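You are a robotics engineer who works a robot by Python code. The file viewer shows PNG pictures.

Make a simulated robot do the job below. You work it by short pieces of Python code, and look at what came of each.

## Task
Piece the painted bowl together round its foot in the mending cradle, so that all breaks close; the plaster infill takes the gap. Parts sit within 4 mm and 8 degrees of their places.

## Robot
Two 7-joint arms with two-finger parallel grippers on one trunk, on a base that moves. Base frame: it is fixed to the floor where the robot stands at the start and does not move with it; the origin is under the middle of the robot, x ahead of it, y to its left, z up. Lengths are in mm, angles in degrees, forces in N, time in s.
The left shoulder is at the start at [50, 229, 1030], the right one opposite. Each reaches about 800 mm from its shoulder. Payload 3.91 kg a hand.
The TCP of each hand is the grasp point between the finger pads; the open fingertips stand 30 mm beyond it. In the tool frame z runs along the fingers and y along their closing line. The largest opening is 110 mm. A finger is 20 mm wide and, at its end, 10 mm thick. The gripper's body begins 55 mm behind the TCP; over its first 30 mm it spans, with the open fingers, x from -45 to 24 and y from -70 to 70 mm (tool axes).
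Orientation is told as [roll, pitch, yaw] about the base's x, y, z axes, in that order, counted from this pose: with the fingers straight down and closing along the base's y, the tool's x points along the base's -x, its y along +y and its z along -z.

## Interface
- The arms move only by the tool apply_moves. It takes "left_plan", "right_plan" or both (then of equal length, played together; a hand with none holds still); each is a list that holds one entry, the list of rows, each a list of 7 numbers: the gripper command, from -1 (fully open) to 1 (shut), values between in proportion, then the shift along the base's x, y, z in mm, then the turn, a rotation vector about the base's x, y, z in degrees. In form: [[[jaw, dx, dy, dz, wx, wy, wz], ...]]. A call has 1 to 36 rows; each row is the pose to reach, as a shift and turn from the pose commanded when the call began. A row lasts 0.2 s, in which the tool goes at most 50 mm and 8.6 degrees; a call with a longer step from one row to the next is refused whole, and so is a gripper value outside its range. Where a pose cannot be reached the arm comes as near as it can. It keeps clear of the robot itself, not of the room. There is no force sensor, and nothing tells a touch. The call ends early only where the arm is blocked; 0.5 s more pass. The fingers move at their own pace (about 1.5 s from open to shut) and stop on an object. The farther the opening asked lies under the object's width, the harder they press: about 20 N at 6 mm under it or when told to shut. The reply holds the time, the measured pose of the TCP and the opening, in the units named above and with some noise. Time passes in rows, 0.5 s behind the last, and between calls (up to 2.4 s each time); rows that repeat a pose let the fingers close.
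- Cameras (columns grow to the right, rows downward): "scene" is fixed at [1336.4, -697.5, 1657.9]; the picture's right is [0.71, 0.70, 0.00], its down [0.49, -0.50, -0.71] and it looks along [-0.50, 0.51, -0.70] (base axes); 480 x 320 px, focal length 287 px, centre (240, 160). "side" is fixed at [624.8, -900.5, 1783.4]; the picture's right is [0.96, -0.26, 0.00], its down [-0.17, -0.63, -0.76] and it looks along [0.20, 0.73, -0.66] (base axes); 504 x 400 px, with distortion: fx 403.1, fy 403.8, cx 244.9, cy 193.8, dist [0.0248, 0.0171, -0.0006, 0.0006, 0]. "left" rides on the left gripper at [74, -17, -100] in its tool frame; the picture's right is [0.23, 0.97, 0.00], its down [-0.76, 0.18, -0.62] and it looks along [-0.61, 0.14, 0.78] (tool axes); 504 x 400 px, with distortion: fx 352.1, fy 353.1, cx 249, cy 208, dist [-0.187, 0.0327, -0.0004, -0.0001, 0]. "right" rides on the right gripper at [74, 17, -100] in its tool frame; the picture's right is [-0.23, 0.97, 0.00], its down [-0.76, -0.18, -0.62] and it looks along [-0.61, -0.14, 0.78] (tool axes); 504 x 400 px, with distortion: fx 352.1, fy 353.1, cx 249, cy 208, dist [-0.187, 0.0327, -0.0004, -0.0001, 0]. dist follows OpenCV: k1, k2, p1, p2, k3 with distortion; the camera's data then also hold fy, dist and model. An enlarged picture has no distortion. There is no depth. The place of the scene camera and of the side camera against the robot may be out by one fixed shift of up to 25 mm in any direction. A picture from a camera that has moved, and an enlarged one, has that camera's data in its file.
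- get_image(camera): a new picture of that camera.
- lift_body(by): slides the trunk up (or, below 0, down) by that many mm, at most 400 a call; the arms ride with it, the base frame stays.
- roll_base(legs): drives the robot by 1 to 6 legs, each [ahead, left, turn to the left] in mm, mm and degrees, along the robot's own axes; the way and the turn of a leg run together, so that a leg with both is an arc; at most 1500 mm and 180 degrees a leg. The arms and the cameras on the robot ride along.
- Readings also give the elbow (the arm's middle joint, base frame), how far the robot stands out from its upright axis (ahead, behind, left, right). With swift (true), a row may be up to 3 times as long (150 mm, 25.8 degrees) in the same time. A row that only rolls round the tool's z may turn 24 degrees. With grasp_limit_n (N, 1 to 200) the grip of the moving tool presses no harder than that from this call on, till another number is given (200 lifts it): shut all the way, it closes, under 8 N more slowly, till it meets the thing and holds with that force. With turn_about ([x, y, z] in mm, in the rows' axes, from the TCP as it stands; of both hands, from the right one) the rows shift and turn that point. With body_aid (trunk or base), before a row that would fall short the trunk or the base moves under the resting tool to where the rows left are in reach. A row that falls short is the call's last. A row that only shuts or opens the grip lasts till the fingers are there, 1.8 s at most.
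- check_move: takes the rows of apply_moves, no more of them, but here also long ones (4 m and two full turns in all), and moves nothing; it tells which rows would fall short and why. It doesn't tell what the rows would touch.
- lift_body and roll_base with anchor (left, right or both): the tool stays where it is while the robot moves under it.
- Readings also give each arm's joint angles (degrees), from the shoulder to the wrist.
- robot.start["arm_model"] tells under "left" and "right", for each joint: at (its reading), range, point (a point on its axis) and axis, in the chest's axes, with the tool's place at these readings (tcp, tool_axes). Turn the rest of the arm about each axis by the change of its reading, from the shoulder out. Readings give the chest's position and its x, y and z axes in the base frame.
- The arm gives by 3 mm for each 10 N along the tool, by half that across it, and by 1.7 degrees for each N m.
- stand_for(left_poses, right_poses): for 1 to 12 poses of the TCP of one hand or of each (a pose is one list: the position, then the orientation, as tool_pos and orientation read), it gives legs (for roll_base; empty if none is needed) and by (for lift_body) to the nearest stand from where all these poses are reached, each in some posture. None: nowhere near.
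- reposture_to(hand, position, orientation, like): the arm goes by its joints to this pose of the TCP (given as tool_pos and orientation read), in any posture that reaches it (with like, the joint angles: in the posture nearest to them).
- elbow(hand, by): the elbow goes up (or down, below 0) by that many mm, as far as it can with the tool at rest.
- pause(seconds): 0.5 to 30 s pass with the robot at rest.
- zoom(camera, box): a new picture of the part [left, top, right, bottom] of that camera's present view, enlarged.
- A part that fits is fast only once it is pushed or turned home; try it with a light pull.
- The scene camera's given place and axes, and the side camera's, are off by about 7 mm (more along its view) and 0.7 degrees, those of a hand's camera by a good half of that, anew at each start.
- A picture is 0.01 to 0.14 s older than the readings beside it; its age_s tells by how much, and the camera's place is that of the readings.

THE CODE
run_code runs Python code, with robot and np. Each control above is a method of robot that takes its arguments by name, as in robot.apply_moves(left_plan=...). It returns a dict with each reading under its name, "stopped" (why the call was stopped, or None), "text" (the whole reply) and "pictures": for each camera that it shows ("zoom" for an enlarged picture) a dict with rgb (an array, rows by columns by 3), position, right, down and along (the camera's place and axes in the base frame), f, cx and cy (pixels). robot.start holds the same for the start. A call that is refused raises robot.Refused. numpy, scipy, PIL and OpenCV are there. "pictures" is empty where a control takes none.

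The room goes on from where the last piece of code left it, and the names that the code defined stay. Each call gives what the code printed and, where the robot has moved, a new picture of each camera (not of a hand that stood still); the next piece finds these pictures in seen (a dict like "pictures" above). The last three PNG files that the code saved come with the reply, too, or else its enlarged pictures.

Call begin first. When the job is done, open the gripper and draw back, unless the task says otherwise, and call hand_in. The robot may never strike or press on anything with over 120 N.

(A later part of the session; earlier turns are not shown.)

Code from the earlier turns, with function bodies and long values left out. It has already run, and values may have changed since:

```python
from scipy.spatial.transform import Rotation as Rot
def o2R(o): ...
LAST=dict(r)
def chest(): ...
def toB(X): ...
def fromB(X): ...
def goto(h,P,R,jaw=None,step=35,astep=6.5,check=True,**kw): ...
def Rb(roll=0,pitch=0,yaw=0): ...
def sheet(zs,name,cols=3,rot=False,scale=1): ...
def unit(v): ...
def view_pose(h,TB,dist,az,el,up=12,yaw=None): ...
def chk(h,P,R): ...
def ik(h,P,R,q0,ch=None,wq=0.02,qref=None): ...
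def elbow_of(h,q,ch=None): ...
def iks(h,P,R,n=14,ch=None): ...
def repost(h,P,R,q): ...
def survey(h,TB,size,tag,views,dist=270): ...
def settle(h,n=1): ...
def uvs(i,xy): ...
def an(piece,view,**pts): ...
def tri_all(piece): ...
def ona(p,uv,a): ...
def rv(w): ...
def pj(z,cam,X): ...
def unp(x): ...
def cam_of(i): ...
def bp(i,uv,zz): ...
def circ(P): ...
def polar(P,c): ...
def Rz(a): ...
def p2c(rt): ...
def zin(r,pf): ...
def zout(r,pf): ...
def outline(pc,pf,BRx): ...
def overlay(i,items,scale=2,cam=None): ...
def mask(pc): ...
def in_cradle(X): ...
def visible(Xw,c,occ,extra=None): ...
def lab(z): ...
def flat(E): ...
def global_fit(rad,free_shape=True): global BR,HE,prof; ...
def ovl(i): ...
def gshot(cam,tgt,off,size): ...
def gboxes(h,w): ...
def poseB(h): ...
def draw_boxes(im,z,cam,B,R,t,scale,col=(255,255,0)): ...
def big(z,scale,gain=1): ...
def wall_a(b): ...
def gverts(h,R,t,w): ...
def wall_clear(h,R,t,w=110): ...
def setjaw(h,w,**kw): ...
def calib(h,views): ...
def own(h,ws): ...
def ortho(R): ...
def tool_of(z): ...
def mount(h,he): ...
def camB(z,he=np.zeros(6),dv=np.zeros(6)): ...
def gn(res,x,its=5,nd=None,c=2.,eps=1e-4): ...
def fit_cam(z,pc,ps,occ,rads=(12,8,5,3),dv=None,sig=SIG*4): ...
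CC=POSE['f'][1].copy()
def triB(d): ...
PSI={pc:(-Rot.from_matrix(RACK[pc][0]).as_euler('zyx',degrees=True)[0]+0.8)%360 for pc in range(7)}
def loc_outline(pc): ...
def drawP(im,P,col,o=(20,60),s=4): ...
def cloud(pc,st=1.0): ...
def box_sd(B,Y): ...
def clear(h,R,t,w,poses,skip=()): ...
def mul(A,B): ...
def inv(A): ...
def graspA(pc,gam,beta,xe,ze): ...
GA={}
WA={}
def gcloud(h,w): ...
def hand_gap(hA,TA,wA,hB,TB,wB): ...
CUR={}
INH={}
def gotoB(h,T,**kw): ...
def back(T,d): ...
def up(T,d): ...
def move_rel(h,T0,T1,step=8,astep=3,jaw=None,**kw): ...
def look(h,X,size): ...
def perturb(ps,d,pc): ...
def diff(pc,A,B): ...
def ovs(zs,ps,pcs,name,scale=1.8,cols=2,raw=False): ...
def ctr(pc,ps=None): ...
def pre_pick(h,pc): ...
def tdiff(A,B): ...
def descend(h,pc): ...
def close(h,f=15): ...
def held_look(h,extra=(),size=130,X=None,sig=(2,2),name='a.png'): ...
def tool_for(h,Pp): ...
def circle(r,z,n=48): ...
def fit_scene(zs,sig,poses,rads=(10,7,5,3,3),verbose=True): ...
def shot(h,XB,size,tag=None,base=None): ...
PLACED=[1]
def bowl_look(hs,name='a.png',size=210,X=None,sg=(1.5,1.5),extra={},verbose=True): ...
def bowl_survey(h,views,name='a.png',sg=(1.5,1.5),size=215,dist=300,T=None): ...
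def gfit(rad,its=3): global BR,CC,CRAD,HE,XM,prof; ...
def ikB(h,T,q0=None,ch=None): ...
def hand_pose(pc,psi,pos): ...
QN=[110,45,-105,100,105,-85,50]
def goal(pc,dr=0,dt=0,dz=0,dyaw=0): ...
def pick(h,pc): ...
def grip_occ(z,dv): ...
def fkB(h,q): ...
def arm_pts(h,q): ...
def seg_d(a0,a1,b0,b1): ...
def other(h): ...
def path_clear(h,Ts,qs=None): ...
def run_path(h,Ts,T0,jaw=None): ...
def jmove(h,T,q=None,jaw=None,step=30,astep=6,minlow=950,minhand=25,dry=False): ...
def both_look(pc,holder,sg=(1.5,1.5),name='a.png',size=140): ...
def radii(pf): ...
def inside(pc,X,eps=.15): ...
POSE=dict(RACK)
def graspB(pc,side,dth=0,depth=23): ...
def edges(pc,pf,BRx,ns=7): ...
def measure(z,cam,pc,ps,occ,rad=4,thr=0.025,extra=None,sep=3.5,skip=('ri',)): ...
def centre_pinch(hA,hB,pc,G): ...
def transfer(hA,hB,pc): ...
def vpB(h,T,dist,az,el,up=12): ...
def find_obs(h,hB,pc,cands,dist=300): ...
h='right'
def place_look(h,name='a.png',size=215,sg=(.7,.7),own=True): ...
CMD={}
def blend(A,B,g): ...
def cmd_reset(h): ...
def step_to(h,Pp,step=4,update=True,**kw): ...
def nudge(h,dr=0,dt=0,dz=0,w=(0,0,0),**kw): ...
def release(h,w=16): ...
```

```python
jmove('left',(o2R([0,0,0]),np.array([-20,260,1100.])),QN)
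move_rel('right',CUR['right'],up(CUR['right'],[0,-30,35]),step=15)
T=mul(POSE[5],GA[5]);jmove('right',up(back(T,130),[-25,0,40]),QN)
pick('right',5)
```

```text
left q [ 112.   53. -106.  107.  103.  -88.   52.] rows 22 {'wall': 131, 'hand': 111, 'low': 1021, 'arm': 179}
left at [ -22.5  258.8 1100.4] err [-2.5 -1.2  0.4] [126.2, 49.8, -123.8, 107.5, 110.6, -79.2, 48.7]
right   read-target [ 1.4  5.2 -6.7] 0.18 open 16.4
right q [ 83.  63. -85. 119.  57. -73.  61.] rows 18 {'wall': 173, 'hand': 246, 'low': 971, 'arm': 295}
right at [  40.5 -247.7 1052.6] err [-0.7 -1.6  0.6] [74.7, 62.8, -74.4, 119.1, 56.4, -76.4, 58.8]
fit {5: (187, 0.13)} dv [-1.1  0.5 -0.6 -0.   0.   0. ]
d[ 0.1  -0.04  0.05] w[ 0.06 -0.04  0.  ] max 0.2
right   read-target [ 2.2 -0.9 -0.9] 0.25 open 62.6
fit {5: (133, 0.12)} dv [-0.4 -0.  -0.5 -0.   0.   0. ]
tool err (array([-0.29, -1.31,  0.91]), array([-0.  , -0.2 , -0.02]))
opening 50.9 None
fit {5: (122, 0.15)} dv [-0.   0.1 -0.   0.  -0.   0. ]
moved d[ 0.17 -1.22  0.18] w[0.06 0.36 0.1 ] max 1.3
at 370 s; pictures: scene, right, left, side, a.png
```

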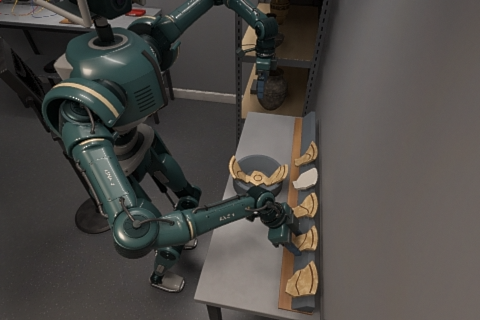

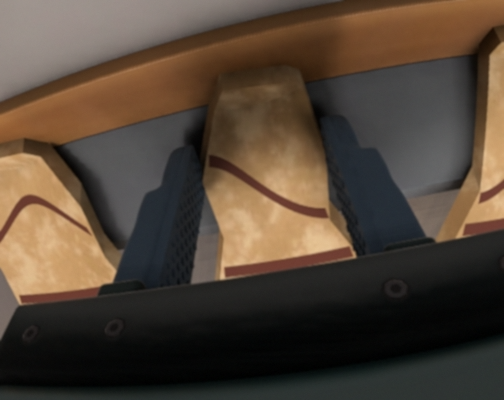

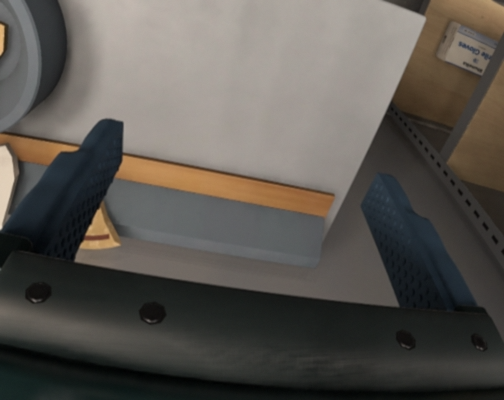

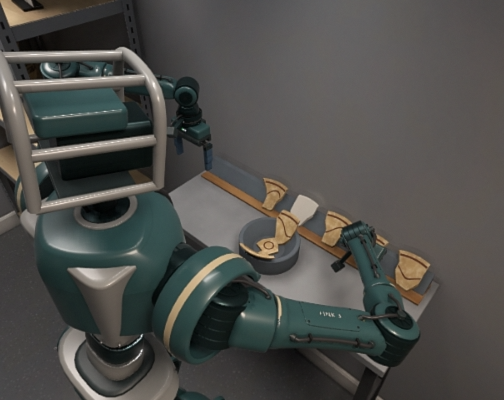

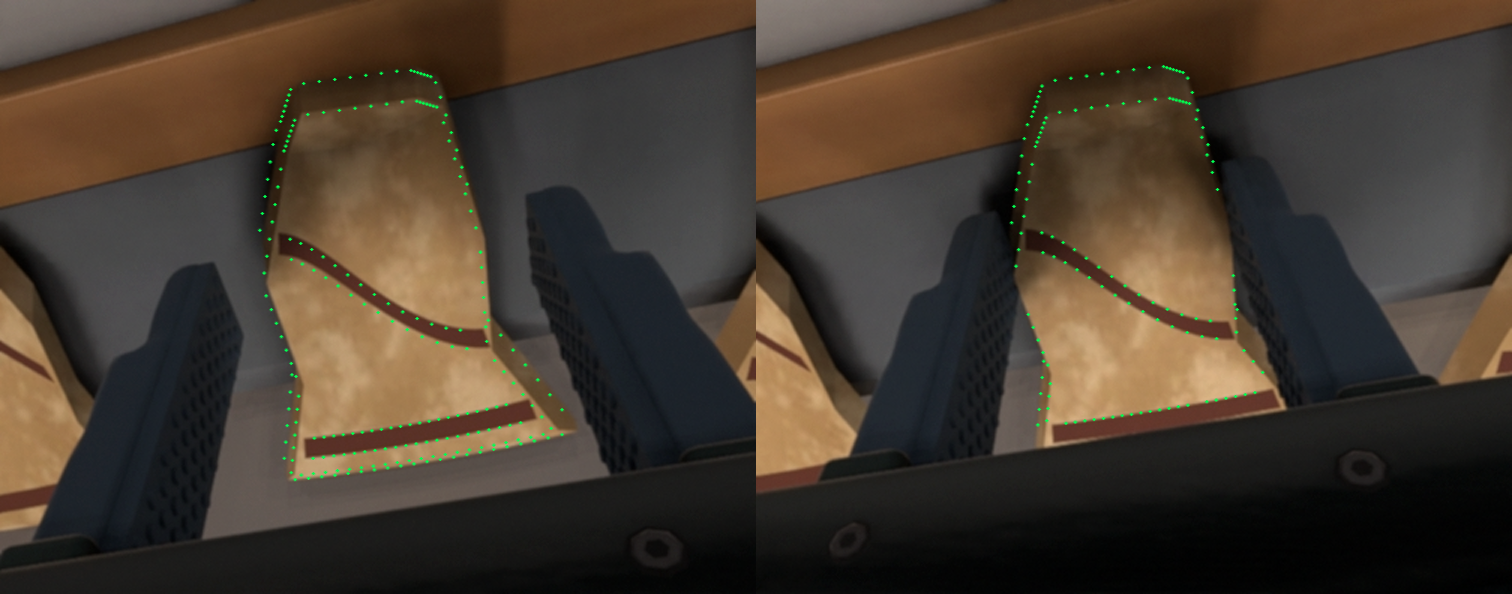

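```python
def lift(h):
    pc=INH[h][0];move_rel(h,CUR[h],up(CUR[h],[-6,0,14]),step=3);z,ps=held_look(h,name=None)
    print('vs planned grasp',diff(pc,mul(GA[pc],INH[h][1]),(np.eye(3),np.zeros(3))))
    d=mul(GA[pc],INH[h][1]);assert np.degrees(Rot.from_matrix(d[0]).magnitude())<10
def approach(hA,hB,pc,HP,G,qB):
    jmove(hA,up(tool_for(hA,HP),20),minlow=885,step=15,astep=5);move_rel(hA,poseB(hA),tool_for(hA,HP));settle(hA);held_look(hA,name=None)
    T=mul(POSE[pc],G);print('gap',hand_gap(hA,CUR[hA],WA[pc]+12,hB,T,24),clear(hB,*T,24,POSE,skip=(pc,'c')))
    jmove(hB,up(back(T,130),50),qB,jaw=1-24/55);jmove(hB,back(T,35),minlow=930,step=15,minhand=12);settle(hB)
    both_look(pc,hA);print('tool vs pre-pinch',tdiff(CUR[hB],back(mul(POSE[pc],G),35)))
lift('right');move_rel('right',CUR['right'],up(CUR['right'],[-90,0,40]),step=12)
GBc=graspB(5,1);HP=hand_pose(5,100,[25,-260,890]);print(ikB('right',tool_for('right',HP)),ikB('left',mul(HP,GBc),QN))
approach('right','left',5,HP,GBc,QN)
```

```text
right   read-target [ 0.3 -0.6  1.3] 0.04 open 50.9
fit {5: (117, 0.14)} dv [ 0. -0. -0. -0. -0. -0.]
in-hand change d[-0.12  0.01  0.01] w[0.07 0.07 0.05] max 0.2
vs planned grasp d[-1.04  0.02  0.23] w[0.15 0.64 0.13] max 1.6
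right   read-target [ 0.7  0.6 -0.4] 0.15 open 50.9
(array([ 58.,  55., -67.,  86., 107., -74., -76.]), np.float64(0.0), 41, array([-237., -455., 1125.])) (array([ 71.,   2., -84.,  77.,  75., -54.,  83.]), np.float64(0.0), 25, array([-114.,  237., 1121.]))
right q [ 61.  56. -68.  87. 108. -75. -75.] rows 24 {'wall': 134, 'hand': 363, 'low': 909, 'arm': 399}
right at [  19.5 -220.6  957.2] err [0.1 0.3 0.4] [65.2, 56.5, -74.4, 87.1, 111.3, -72.6, -75.6]
right   read-target [-0.1 -0.2  0.5] 0.28 open 50.9
fit {5: (131, 0.14)} dv [-0. -0.  0. -0.  0.  0.]
in-hand change d[ 0.2  -0.08 -0.17] w[-0.06 -0.19 -0.11] max 0.5
gap (30.4, 1) {'wall': 192, 'table': 81}
left q [ 88.  16. -78.  95.  90. -64.  88.] rows 12 {'wall': 207, 'hand': 128, 'low': 1058, 'arm': 143}
left at [  -3.2  -83.4 1121.6] err [ 3.3 -0.7  0.6] [110.3, 15.3, -105.3, 94.2, 114.6, -42.8, 81.4]
left q [ 75.   6. -85.  83.  78. -55.  85.] rows 10 {'wall': 196, 'hand': 56, 'low': 958, 'arm': 106}
left at [   0.5 -138.2  996. ] err [-2.8  1.4  0.5] [98.3, 2.7, -114.5, 84.4, 104.6, -29.9, 85.2]
fit {5: (180, 0.14)} dv [ 0.2 -0.   0.2 -0.  -0.  -0.  -0.2  0.1 -0.2  0.   0.  -0. ]
in-hand change d[-0.17  0.04  0.09] w[-0.02  0.29 -0.05] max 0.5
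tool vs pre-pinch (array([ 2.46,  0.97, -0.83]), array([-0.35, -0.07, -0.23]))
at 386 s; pictures: scene, right, left, side, a.png
```

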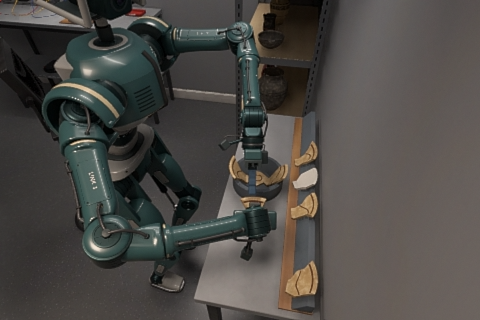

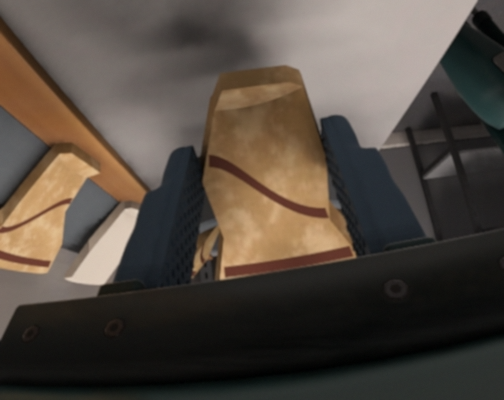

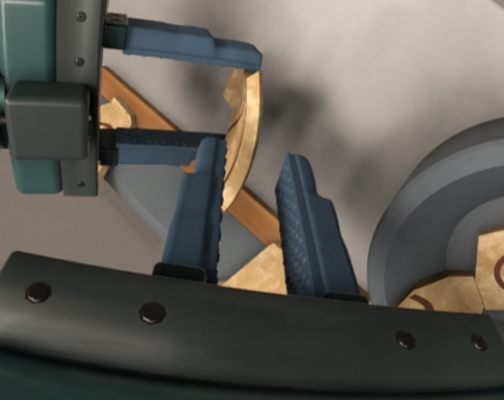

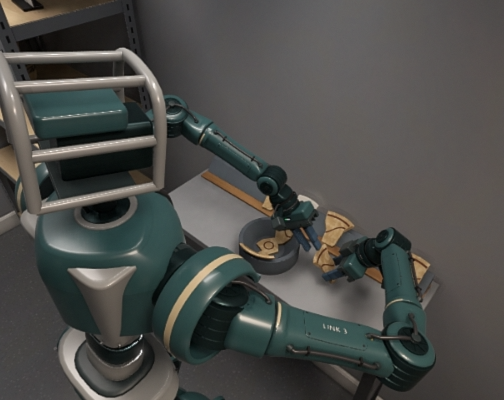

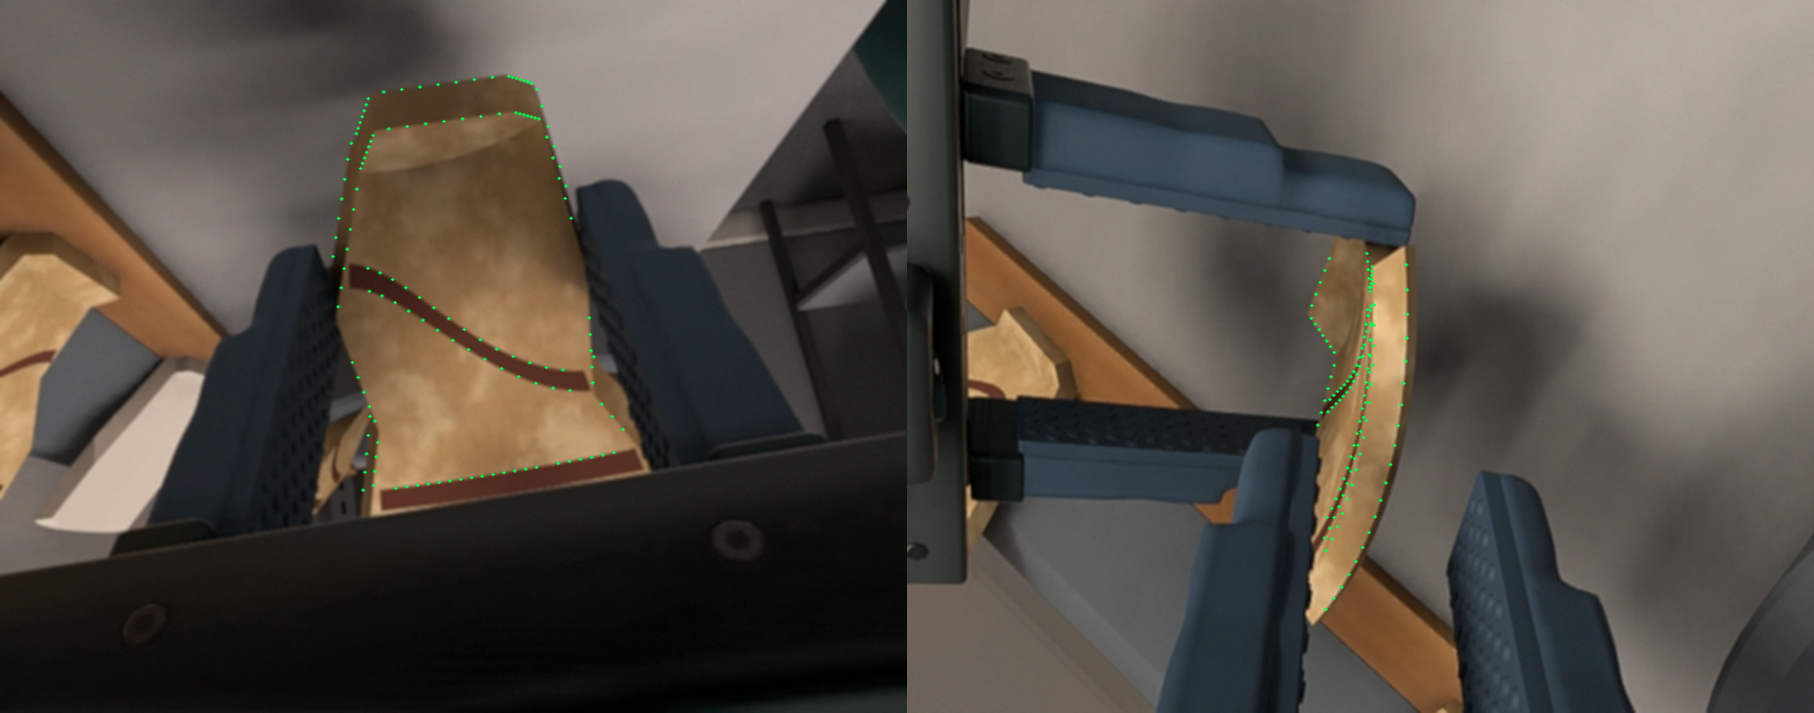

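```python
def pinch(hA,hB,pc,G):
    T=mul(POSE[pc],G);move_rel(hB,CUR[hB],T,step=6);settle(hB)
    both_look(pc,hA,sg=(.5,.5),name=None);print('tool vs pinch',tdiff(CUR[hB],mul(POSE[pc],G)))
    centre_pinch(hA,hB,pc,G);zs=transfer(hA,hB,pc)
    print('vs planned pinch',diff(pc,mul(G,INH[hB][1]),(np.eye(3),np.zeros(3))),LAST[hB+'_opening'])
pinch('right','left',5,GBc)
```

```text
left   read-target [ 0.   0.3 -0.6] 0.25 open 24.2
fit {5: (167, 0.16)} dv [ 0.1  0.1 -0.  -0.  -0.  -0.  -0.2 -0.4  0.1  0.   0.   0. ]
in-hand change d[ 0.05 -0.01 -0.04] w[-0.06  0.   -0.1 ] max 0.1
tool vs pinch (array([-0.09,  0.81, -0.46]), array([ 0.11, -0.11, -0.32]))
left   read-target [-0.4 -0.4 -0.3] 0.2 open 24.2
fit {5: (167, 0.16)} dv [-0.2 -0.  -0.2 -0.   0.  -0.   0.5  0.   0.4  0.  -0.   0. ]
in-hand change d[0.   0.01 0.03] w[-0.08 -0.02 -0.09] max 0.1
tool vs pinch (array([ 0.12, -0.02, -0.17]), array([ 0.1 ,  0.14, -0.  ]))
opening 7.1 None
right   read-target [-0.6  0.9 -1. ] 0.41 open 64.1
fit {5: (228, 0.15)} dv [-0.7 -0.3 -0.3  0.   0.  -0.   0.8  0.4  0.5 -0.  -0.  -0. ]
in-hand change d[-0.35 -0.28 -0.52] w[-0.24 -0.01 -0.57] max 0.9
vs planned pinch d[-0.36 -0.53 -0.73] w[-0.35 -0.11 -0.49] max 1.1 7.1
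at 395 s; pictures: scene, right, left, side, a.png
```

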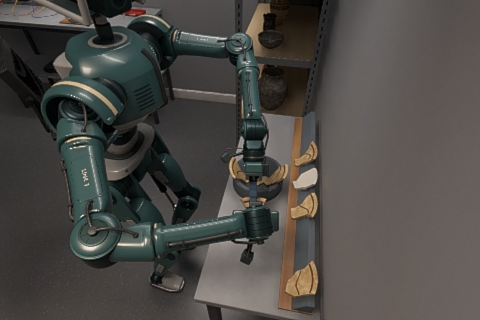

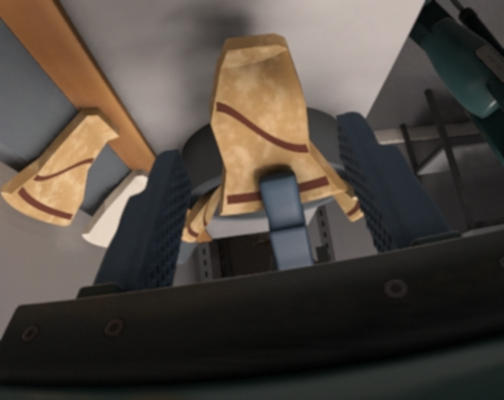

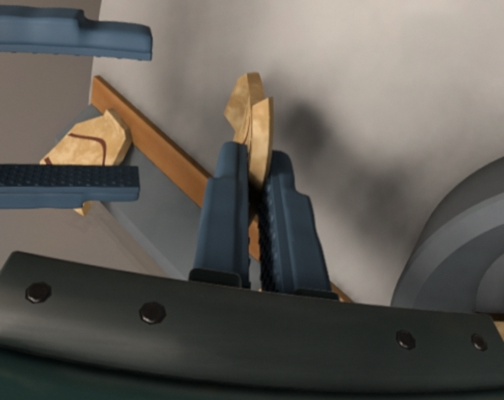

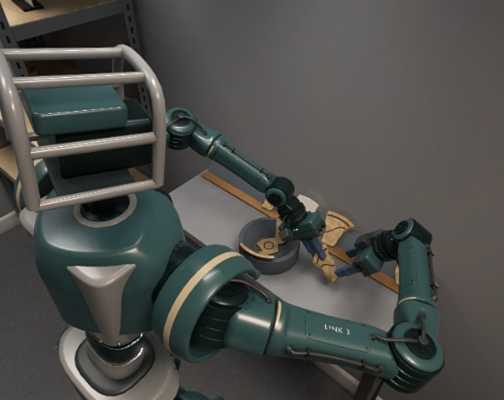

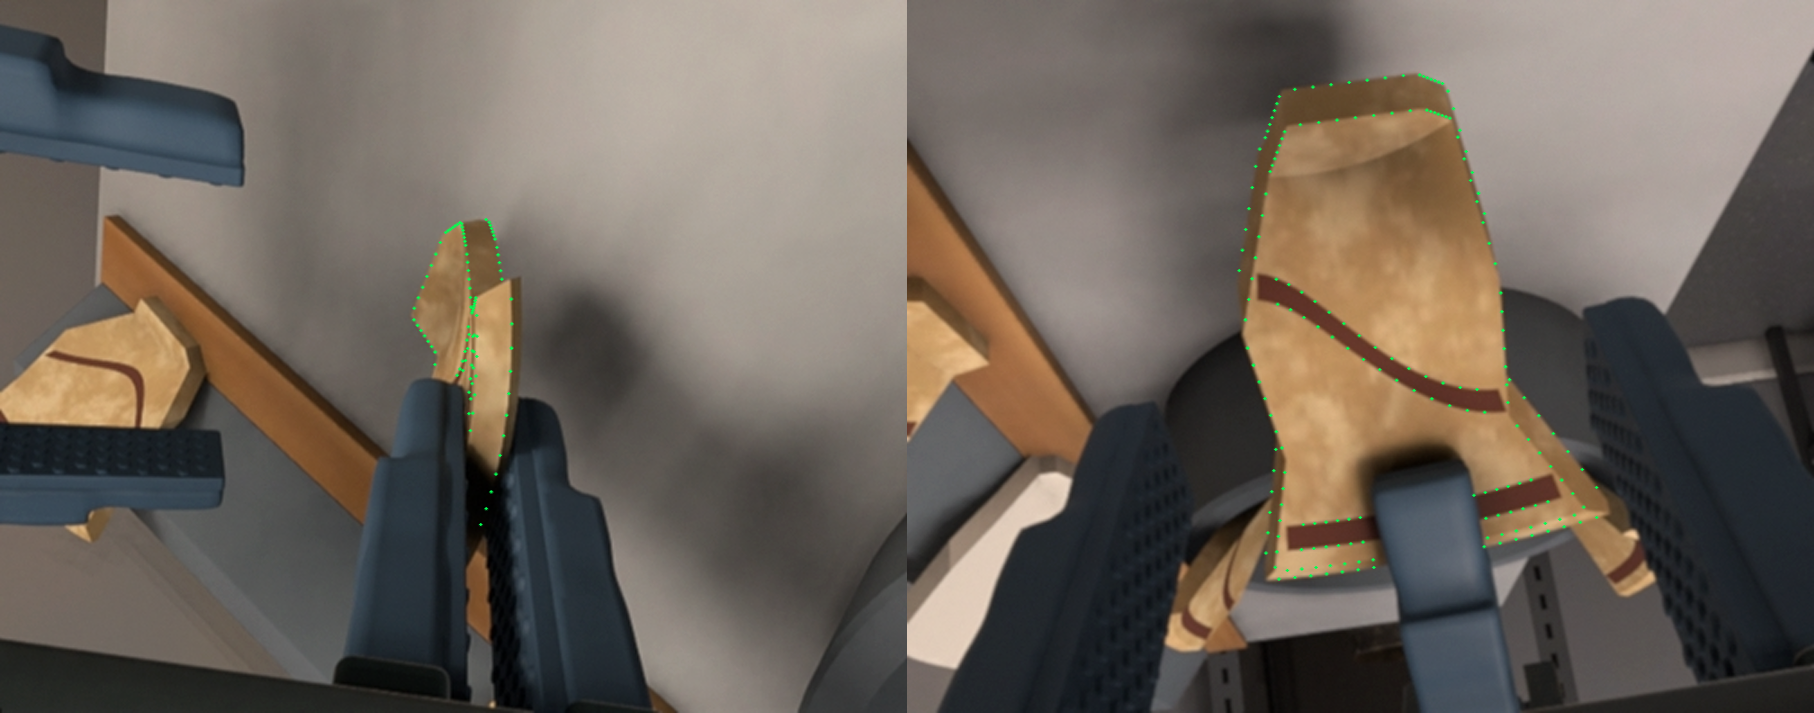

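```python
def carry(h,pc,obs,dr=8,dz=25,qo=None,dt=0):
    o=other(h);move_rel(o,CUR[o],back(CUR[o],50),step=20,jaw=-1)
    Pp=mul(CUR[h],INH[h][1]);move_rel(h,CUR[h],up(CUR[h],968-Pp[1][2]),step=15)
    jmove(h,tool_for(h,goal(pc,dr=dr,dt=dt,dz=98)),minlow=948,step=20,astep=5)
    tgt=CC+Rz(PSI[pc])@[15,0,30];T=vpB(o,tgt,310,*obs);jmove(o,up(T,40),qo,minlow=905);jmove(o,T,minlow=960);settle(o)
    move_rel(h,poseB(h),tool_for(h,goal(pc,dr=dr,dt=dt,dz=dz)),step=12);settle(h)
    zs=place_look(h);cmd_reset(h);return zs
zs=carry('left',5,(90,60))
```

```text
right   read-target [ 2.   0.9 -0.2] 0.18 open 110.0
left   read-target [ 0.2 -0.6 -0.3] 0.02 open 7.1
left q [ 76.  46. -78. 105. 101. -62.  55.] rows 14 {'wall': 191, 'hand': 98, 'low': 964, 'arm': 173}
left at [  -0.5  100.1 1042.9] err [-0.7 -0.1  0.3] [95.7, 46.0, -103.8, 104.4, 115.3, -48.6, 49.6]
right q [ 107.   27. -102.   90.  112.  -86.  -32.] rows 10 {'wall': 128, 'hand': 119, 'low': 998, 'arm': 180}
right at [   7.3  -72.1 1109. ] err [-0.9 -3.9  0.2] [91.3, 27.8, -80.2, 91.0, 98.1, -99.4, -28.1]
right q [ 101.   27. -101.   91.  106.  -83.  -31.] rows 4 {'wall': 152, 'hand': 108, 'low': 1032, 'arm': 166}
right at [   8.1  -65.2 1069.3] err [-0.1  3.   0.5] [87.2, 27.3, -81.9, 91.6, 94.5, -95.7, -28.1]
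left   read-target [ 0.7 -0.8  1.1] 0.16 open 7.1
fit {'c': (159, 0.12), 'f': (180, 0.14), 5: (195, 0.13), 1: (368, 0.1), 0: (223, 0.15)} dv [-0.   1.   0.1  0.   0.  -0.  -0.  -0.1  0.1  0.  -0.   0. ]
   in-hand change d[ 0.22 -0.05  0.23] w[-0.09 -0.06 -0.14] max 0.4
   f d[0.41 1.47 0.12] w[-0.01  0.01  1.07] max 2.1
   5 d[ 8.37 -0.48 26.6 ] w[-0.06 -0.19 -0.14] max 28.0
   1 d[-0.28 -0.5  -0.4 ] w[-0.53  1.32  0.33] max 1.7
   0 d[-0.08  0.41 -0.12] w[0.07 0.58 0.03] max 0.7
at 407 s; pictures: scene, right, left, side, a.png
```

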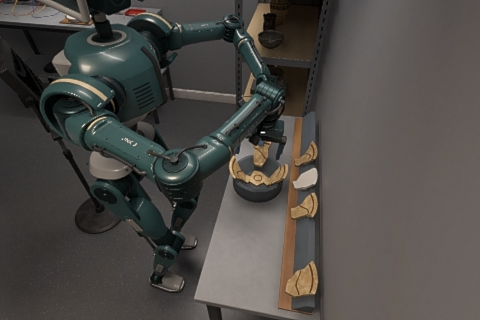

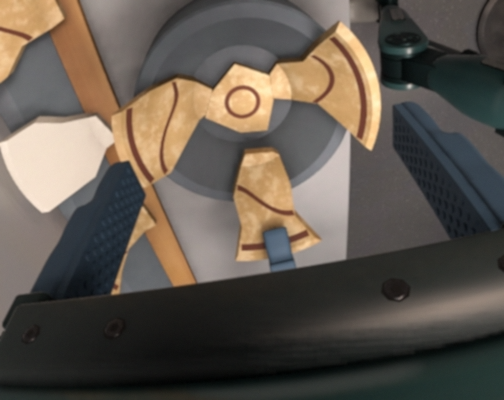

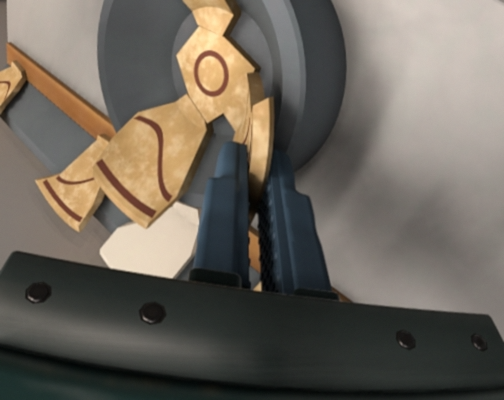

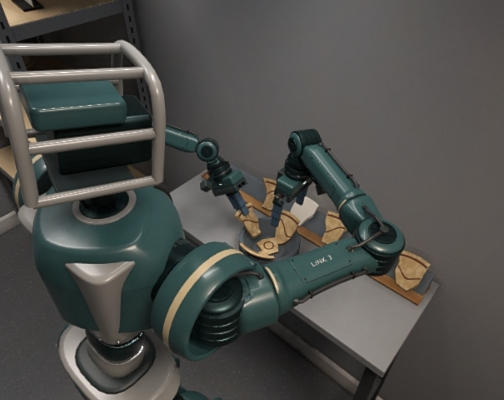

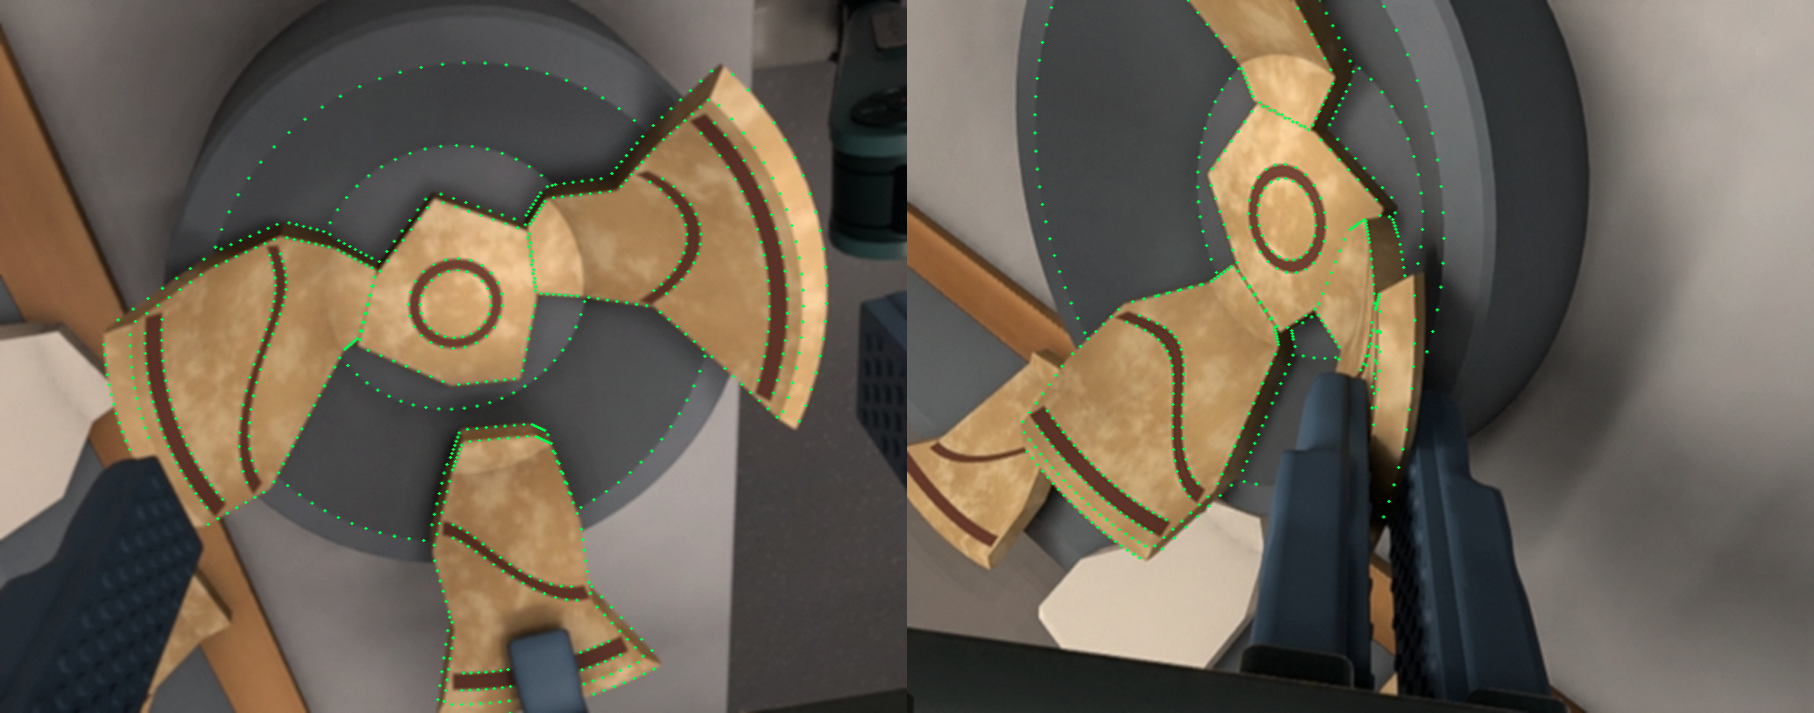

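```python
h='left'
step_to(h,goal(5,dr=6,dz=14),name=None);step_to(h,goal(5,dr=3,dz=6),name=None);zs=step_to(h,goal(5,dr=0.2,dz=1.2),step=2)
```

```text
left   read-target [ 0.1 -1.2 -0.7] 0.51 open 7.1
fit {'c': (154, 0.11), 'f': (181, 0.14), 5: (193, 0.12), 1: (364, 0.11), 0: (224, 0.15)} dv [ 0.   1.1  0.1 -0.   0.  -0.  -0.6  0.6 -0.9  0.1 -0.  -0. ]
   in-hand change d[-0.14  0.03 -0.06] w[-0.02  0.07 -0.07] max 0.2
   f d[0.41 1.46 0.12] w[-0.01  0.01  1.13] max 2.2
   5 d[ 5.76  0.28 13.51] w[-0.16  0.36 -0.21] max 14.8
   1 d[-0.3  -0.49 -0.37] w[-0.55  1.31  0.35] max 1.7
   0 d[-0.08  0.44 -0.14] w[0.06 0.55 0.05] max 0.7
left   read-target [ 0.3 -0.4 -0.3] 0.35 open 7.1
fit {'c': (150, 0.12), 'f': (181, 0.14), 5: (192, 0.12), 1: (364, 0.1), 0: (225, 0.15)} dv [-0.   1.   0.1  0.   0.  -0.  -0.  -0.4 -0.6  0.   0.   0. ]
   in-hand change d[-0.06 -0.01  0.08] w[ 0.04  0.07 -0.12] max 0.2
   f d[0.43 1.45 0.12] w[-0.01  0.01  1.18] max 2.2
   5 d[2.73 0.38 5.93] w[-0.15 -0.08 -0.31] max 6.6
   1 d[-0.31 -0.53 -0.31] w[-0.53  1.27  0.32] max 1.7
   0 d[-0.09  0.45 -0.16] w[0.05 0.59 0.04] max 0.7
left   read-target [0.8 0.  0.1] 0.31 open 7.1
fit {'c': (149, 0.12), 'f': (179, 0.15), 5: (173, 0.13), 1: (366, 0.1), 0: (222, 0.14)} dv [-0.   1.   0.2 -0.   0.  -0.  -0.7  0.1 -0.3  0.1  0.  -0. ]
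   in-hand change d[0.17 0.1  0.07] w[ 0.03 -0.09  0.12] max 0.3
   f d[0.39 1.04 0.12] w[-0.01  0.01  1.37] max 1.9
   5 d[ 0.6  -0.47  1.63] w[-0.1  -0.21  0.35] max 1.9
   1 d[-0.27 -0.48 -0.32] w[-0.59  1.24  0.49] max 1.7
   0 d[-0.07  0.46 -0.1 ] w[0.   0.54 0.09] max 0.7
at 412 s; pictures: scene, left, side, a.png
```

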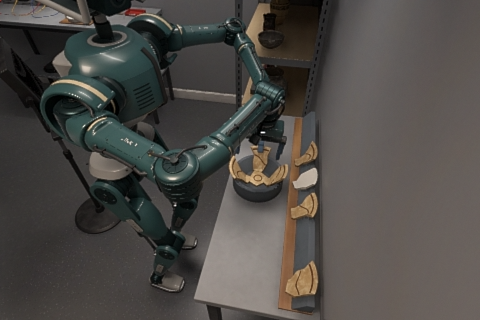

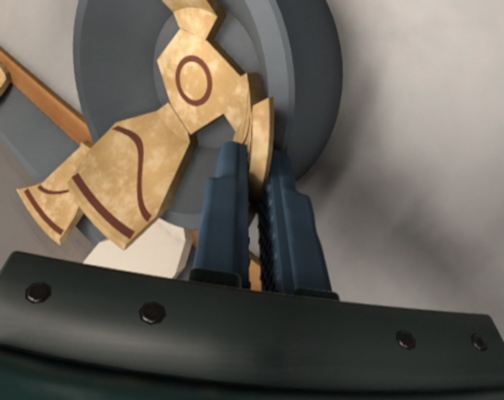

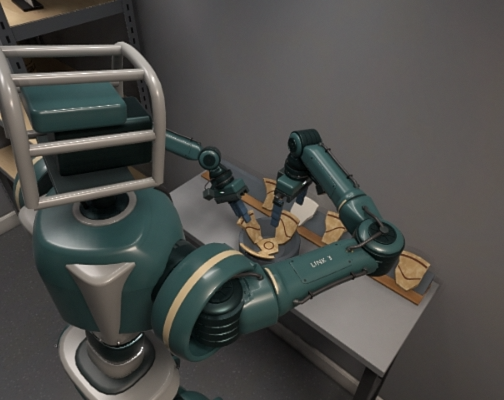

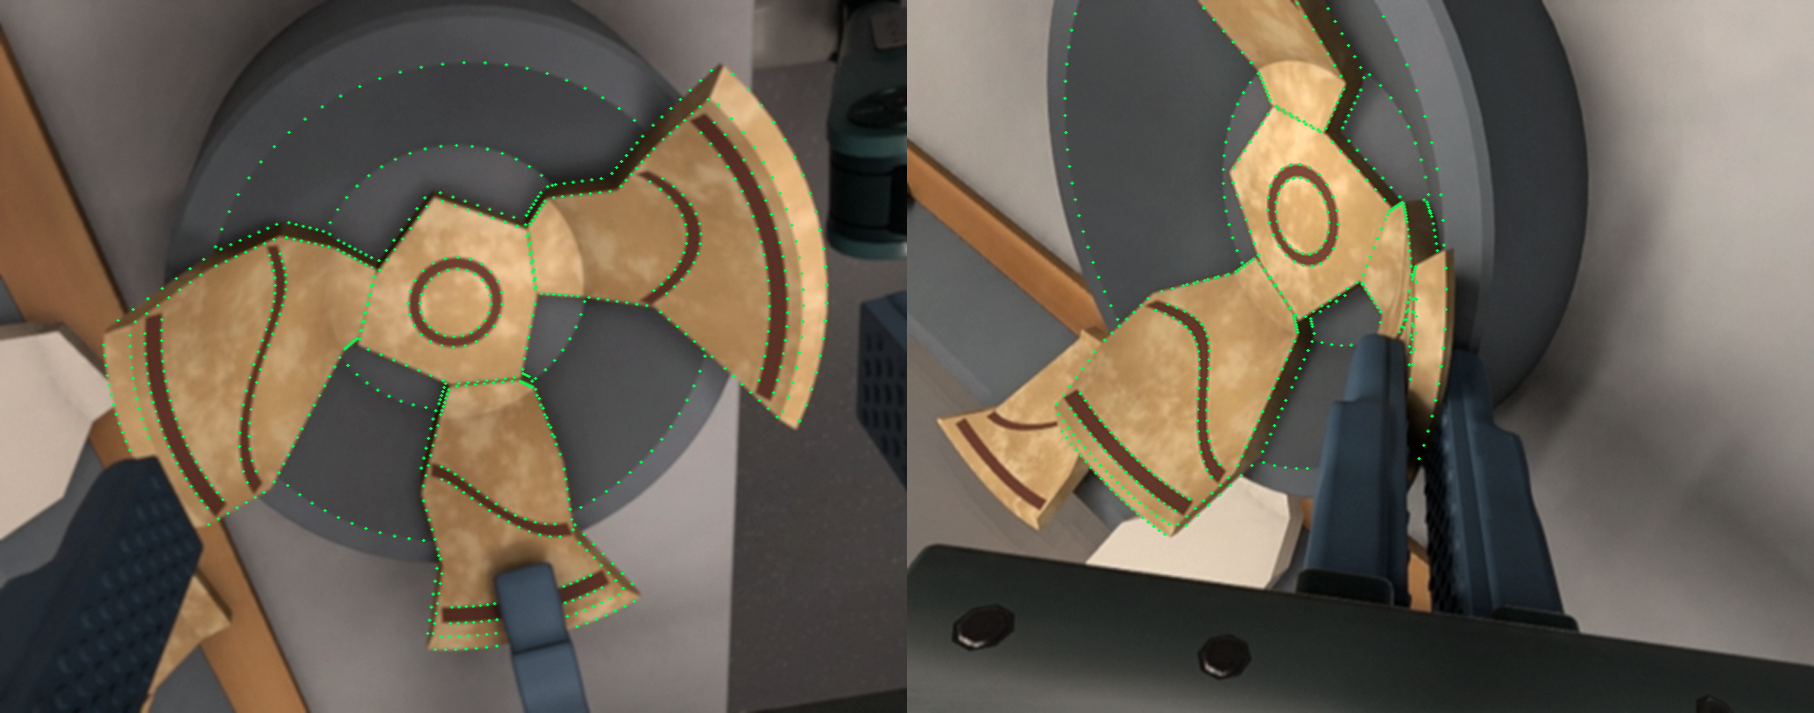

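```python
zs=nudge(h,-0.6,-0.2,-1.3,name=None)
```

```text
left   read-target [0.1 0.1 0.6] 0.24 open 7.1
fit {'c': (149, 0.1), 'f': (179, 0.16), 5: (174, 0.15), 1: (363, 0.11), 0: (223, 0.15)} dv [-0.   1.   0.2 -0.   0.  -0.   0.2 -0.2 -0.6  0.  -0.   0. ]
   in-hand change d[-0.2  -0.03 -0.11] w[-0.12  0.02 -0.12] max 0.3
   f d[0.27 0.11 0.12] w[-0.01  0.01  1.34] max 1.1
   5 d[-0.35 -0.59  0.16] w[-0.19 -0.09  0.21] max 0.9
   1 d[-0.13 -0.51 -0.17] w[-0.8   1.11  0.7 ] max 1.9
   0 d[-0.08  0.51 -0.17] w[-0.    0.65  0.29] max 0.9
at 413 s; pictures: scene, side, 811_zoom.png, 813_zoom.png
```

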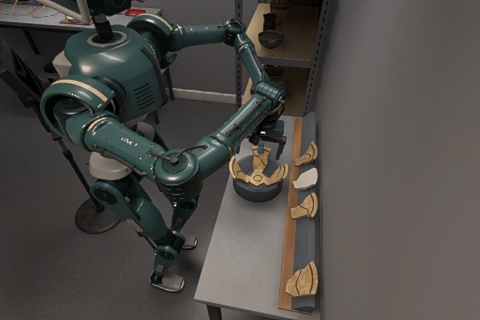

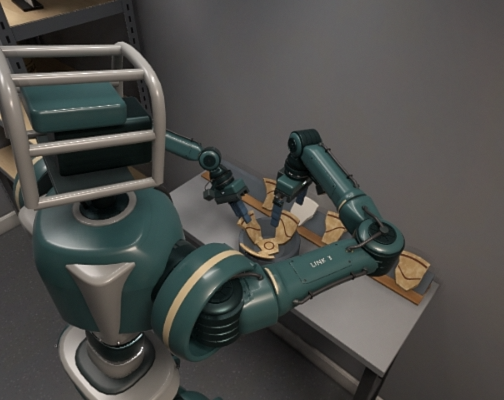

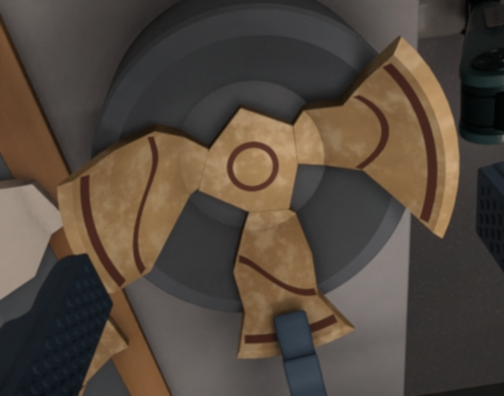

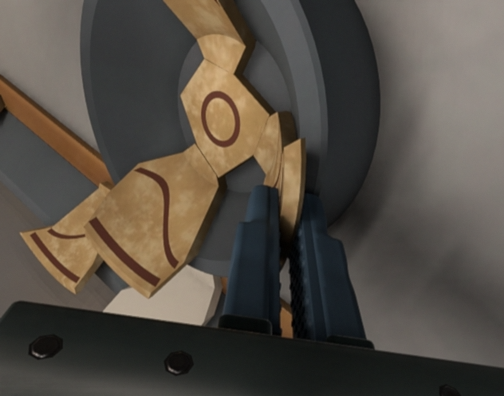

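```python
zs=release('left')
move_rel('left',CUR['left'],up(CUR['left'],[0,60,70]),step=20)
T=mul(POSE[4],GA[4]);print(clear('right',*T,WA[4]+11,POSE,skip=('c',)))
jmove('right',up(back(T,140),[-40,-30,40]),QN)
pick('right',4)
```

```text
left   read-target [-1.1 -1.3 -0.5] 0.07 open 16.2
fit {'c': (148, 0.1), 'f': (177, 0.14), 1: (376, 0.11), 0: (223, 0.14), 5: (209, 0.13)} dv [-0.1  1.   0.2  0.  -0.   0.   0.2  0.1  0.   0.  -0.   0. ]
   f d[ 0.24 -0.02  0.11] w[-0.01  0.01  1.8 ] max 1.3
   1 d[-0.15 -0.53 -0.12] w[-0.83  1.13  0.7 ] max 1.9
   0 d[-0.06  0.51 -0.18] w[0.02 0.7  0.34] max 1.0
   5 d[ 0.01 -0.55 -0.09] w[-0.3   0.53  0.11] max 0.9
left   read-target [-0.8  1.   0.5] 0.09 open 16.2
{'rack': (2.7, 0), 1: (17.4, 4), 4: (5.4, 0), 'wall': 74, 'table': 21}
right q [100.  40. -98.  98.  85. -80.  61.] rows 18 {'wall': 142, 'hand': 182, 'low': 1034, 'arm': 225}
right at [  66.5 -160.1 1076.7] err [ 0.4 -0.8 -0.8] [87.2, 40.4, -81.9, 97.8, 76.5, -89.1, 59.5]
fit {4: (98, 0.18)} dv [-0.7  1.   0.2  0.   0.   0. ]
d[ 0.07 -0.1  -0.02] w[ 0.01 -0.02  0.01] max 0.1
right   read-target [-0.8 -1.2 -0.9] 0.25 open 58.4
fit {4: (79, 0.23)} dv [-0.1  0.3  0.6  0.  -0.   0. ]
tool err (array([ 0.95, -1.  , -0.26]), array([-0.44,  0.06, -0.01]))
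opening 45.5 None
fit {4: (65, 0.18)} dv [ 0.   0.1  0.1  0.  -0.   0. ]
moved d[-0.07 -1.1  -0.68] w[-0.14  0.07  0.  ] max 1.4
at 429 s; pictures: scene, right, left, side, a.png
```

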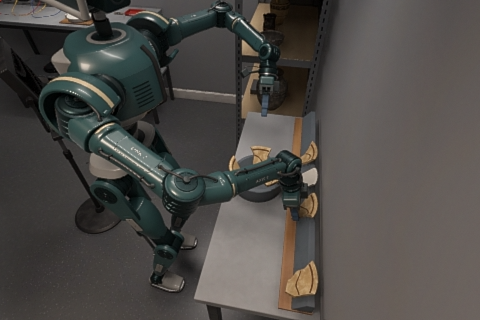

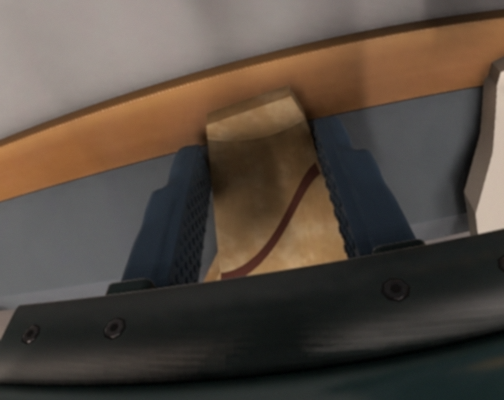

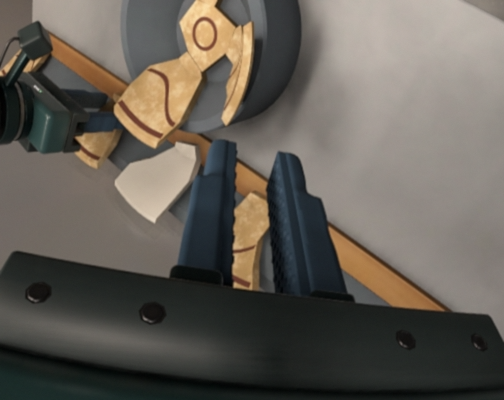

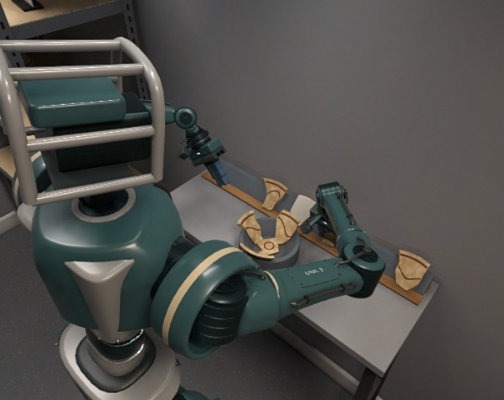

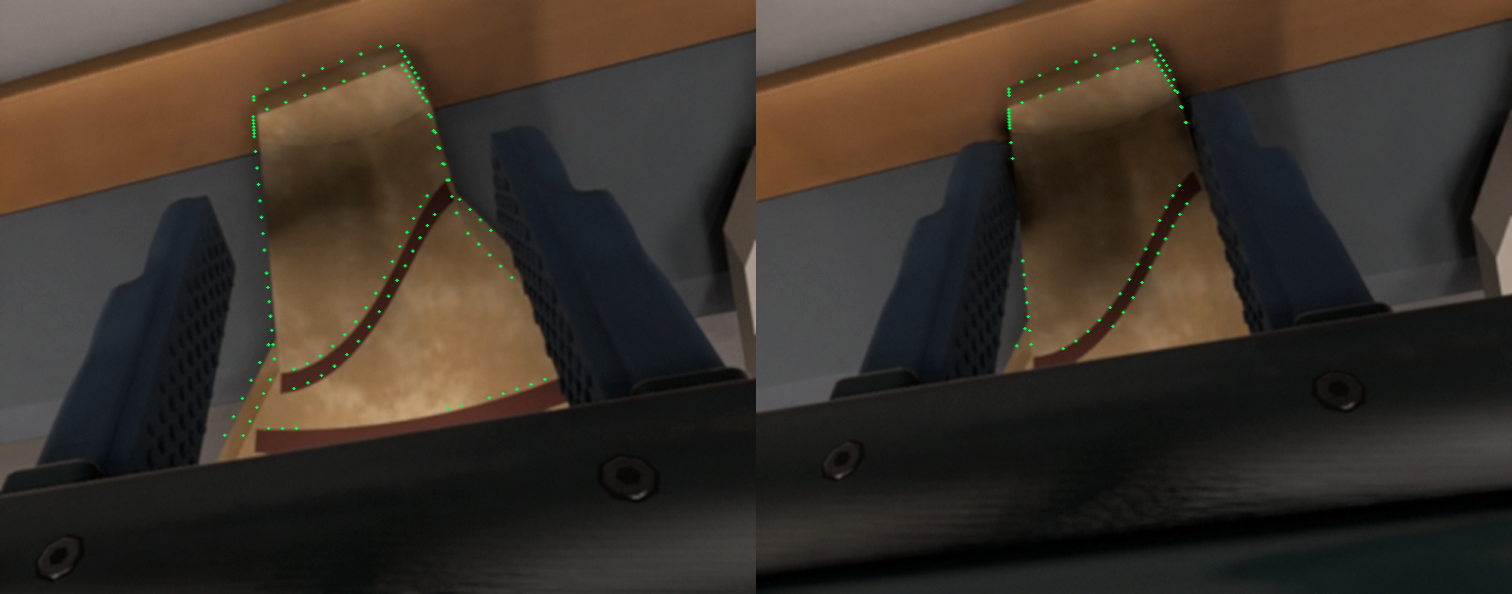

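```python
lift('right');move_rel('right',CUR['right'],up(CUR['right'],[-20,-70,40]),step=12);move_rel('right',CUR['right'],up(CUR['right'],[-60,-30,0]),step=12)
for d in(0,6,10): print(d,wall_clear('left',*mul(goal(4,dr=12,dz=30),graspB(4,1,d)),16),ikB('left',mul(goal(4,dr=8,dz=98),graspB(4,1,d)),QN))
GBc=graspB(4,1,8);HP=hand_pose(4,95,[25,-260,890])
approach('right','left',4,HP,GBc,QN)
```

```text
right   read-target [-0.4 -0.9  0.8] 0.16 open 45.5
fit {4: (69, 0.19)} dv [-0.  0.  0. -0. -0.  0.]
in-hand change d[ 0.07 -0.02 -0.01] w[ 0.01  0.27 -0.06] max 0.3
vs planned grasp d[ 0.9  -0.01 -0.23] w[-0.56  0.3  -0.18] max 1.4
right   read-target [-0.2  0.4 -0.5] 0.02 open 45.5
right   read-target [0.8 0.3 0.7] 0.02 open 45.9
0 (np.float64(10.52441066878825), np.float64(939.1861188488325)) (array([ 85.,  13., -89.,  45., 123., -94., -11.]), np.float64(0.0), 21, array([-102.,  295., 1211.]))
6 (np.float64(29.616612530750814), np.float64(939.1861188488325)) (array([ 83.,  19., -85.,  55., 121., -90.,  -3.]), np.float64(0.0), 25, array([-110.,  327., 1203.]))
10 (np.float64(43.57434189540197), np.float64(939.1861188488324)) (array([ 82.,  22., -83.,  61., 119., -87.,   3.]), np.float64(0.0), 28, array([-116.,  345., 1198.]))
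right q [ 74.  53. -86.  93.  93. -73. -54.] rows 20 {'wall': 124, 'hand': 304, 'low': 910, 'arm': 310}
right at [  25.6 -222.4  952.1] err [ 1.3  0.5 -2.1] [74.1, 53.0, -86.1, 92.5, 92.8, -72.7, -54.7]
right   read-target [ 0.3 -0.6  1. ] 0.33 open 45.9
fit {4: (69, 0.2)} dv [ 0. -0.  0. -0.  0. -0.]
in-hand change d[ 0.18  0.06 -0.18] w[-0.09 -0.26  0.01] max 0.5
gap (21.6, 4) {'wall': 199, 'table': 83}
left q [ 86.  17. -79.  99.  85. -63.  95.] rows 10 {'wall': 204, 'hand': 106, 'low': 1019, 'arm': 84}
left at [ -15.3  -86.1 1122.9] err [ 0.5 -1.1  0.3] [107.0, 16.1, -103.4, 98.2, 104.1, -42.2, 92.2]
left q [ 71.   6. -83.  85.  71. -56.  90.] rows 10 {'wall': 204, 'hand': 32, 'low': 960, 'arm': 64}
left at [  -0.9 -139.3  995.4] err [ 2.2  1.7 -1.5] [94.2, 3.1, -112.2, 84.8, 93.8, -31.4, 94.1]
fit {4: (119, 0.19)} dv [ 0.4  0.2  0.4  0.  -0.  -0.  -0.5 -0.2 -0.5  0.   0.  -0. ]
in-hand change d[-0.13 -0.06  0.09] w[0.26 0.31 0.16] max 0.5
tool vs pre-pinch (array([-1.56,  2.2 ,  0.1 ]), array([-0.17, -0.23,  0.5 ]))
at 446 s; pictures: scene, right, left, side, a.png
```

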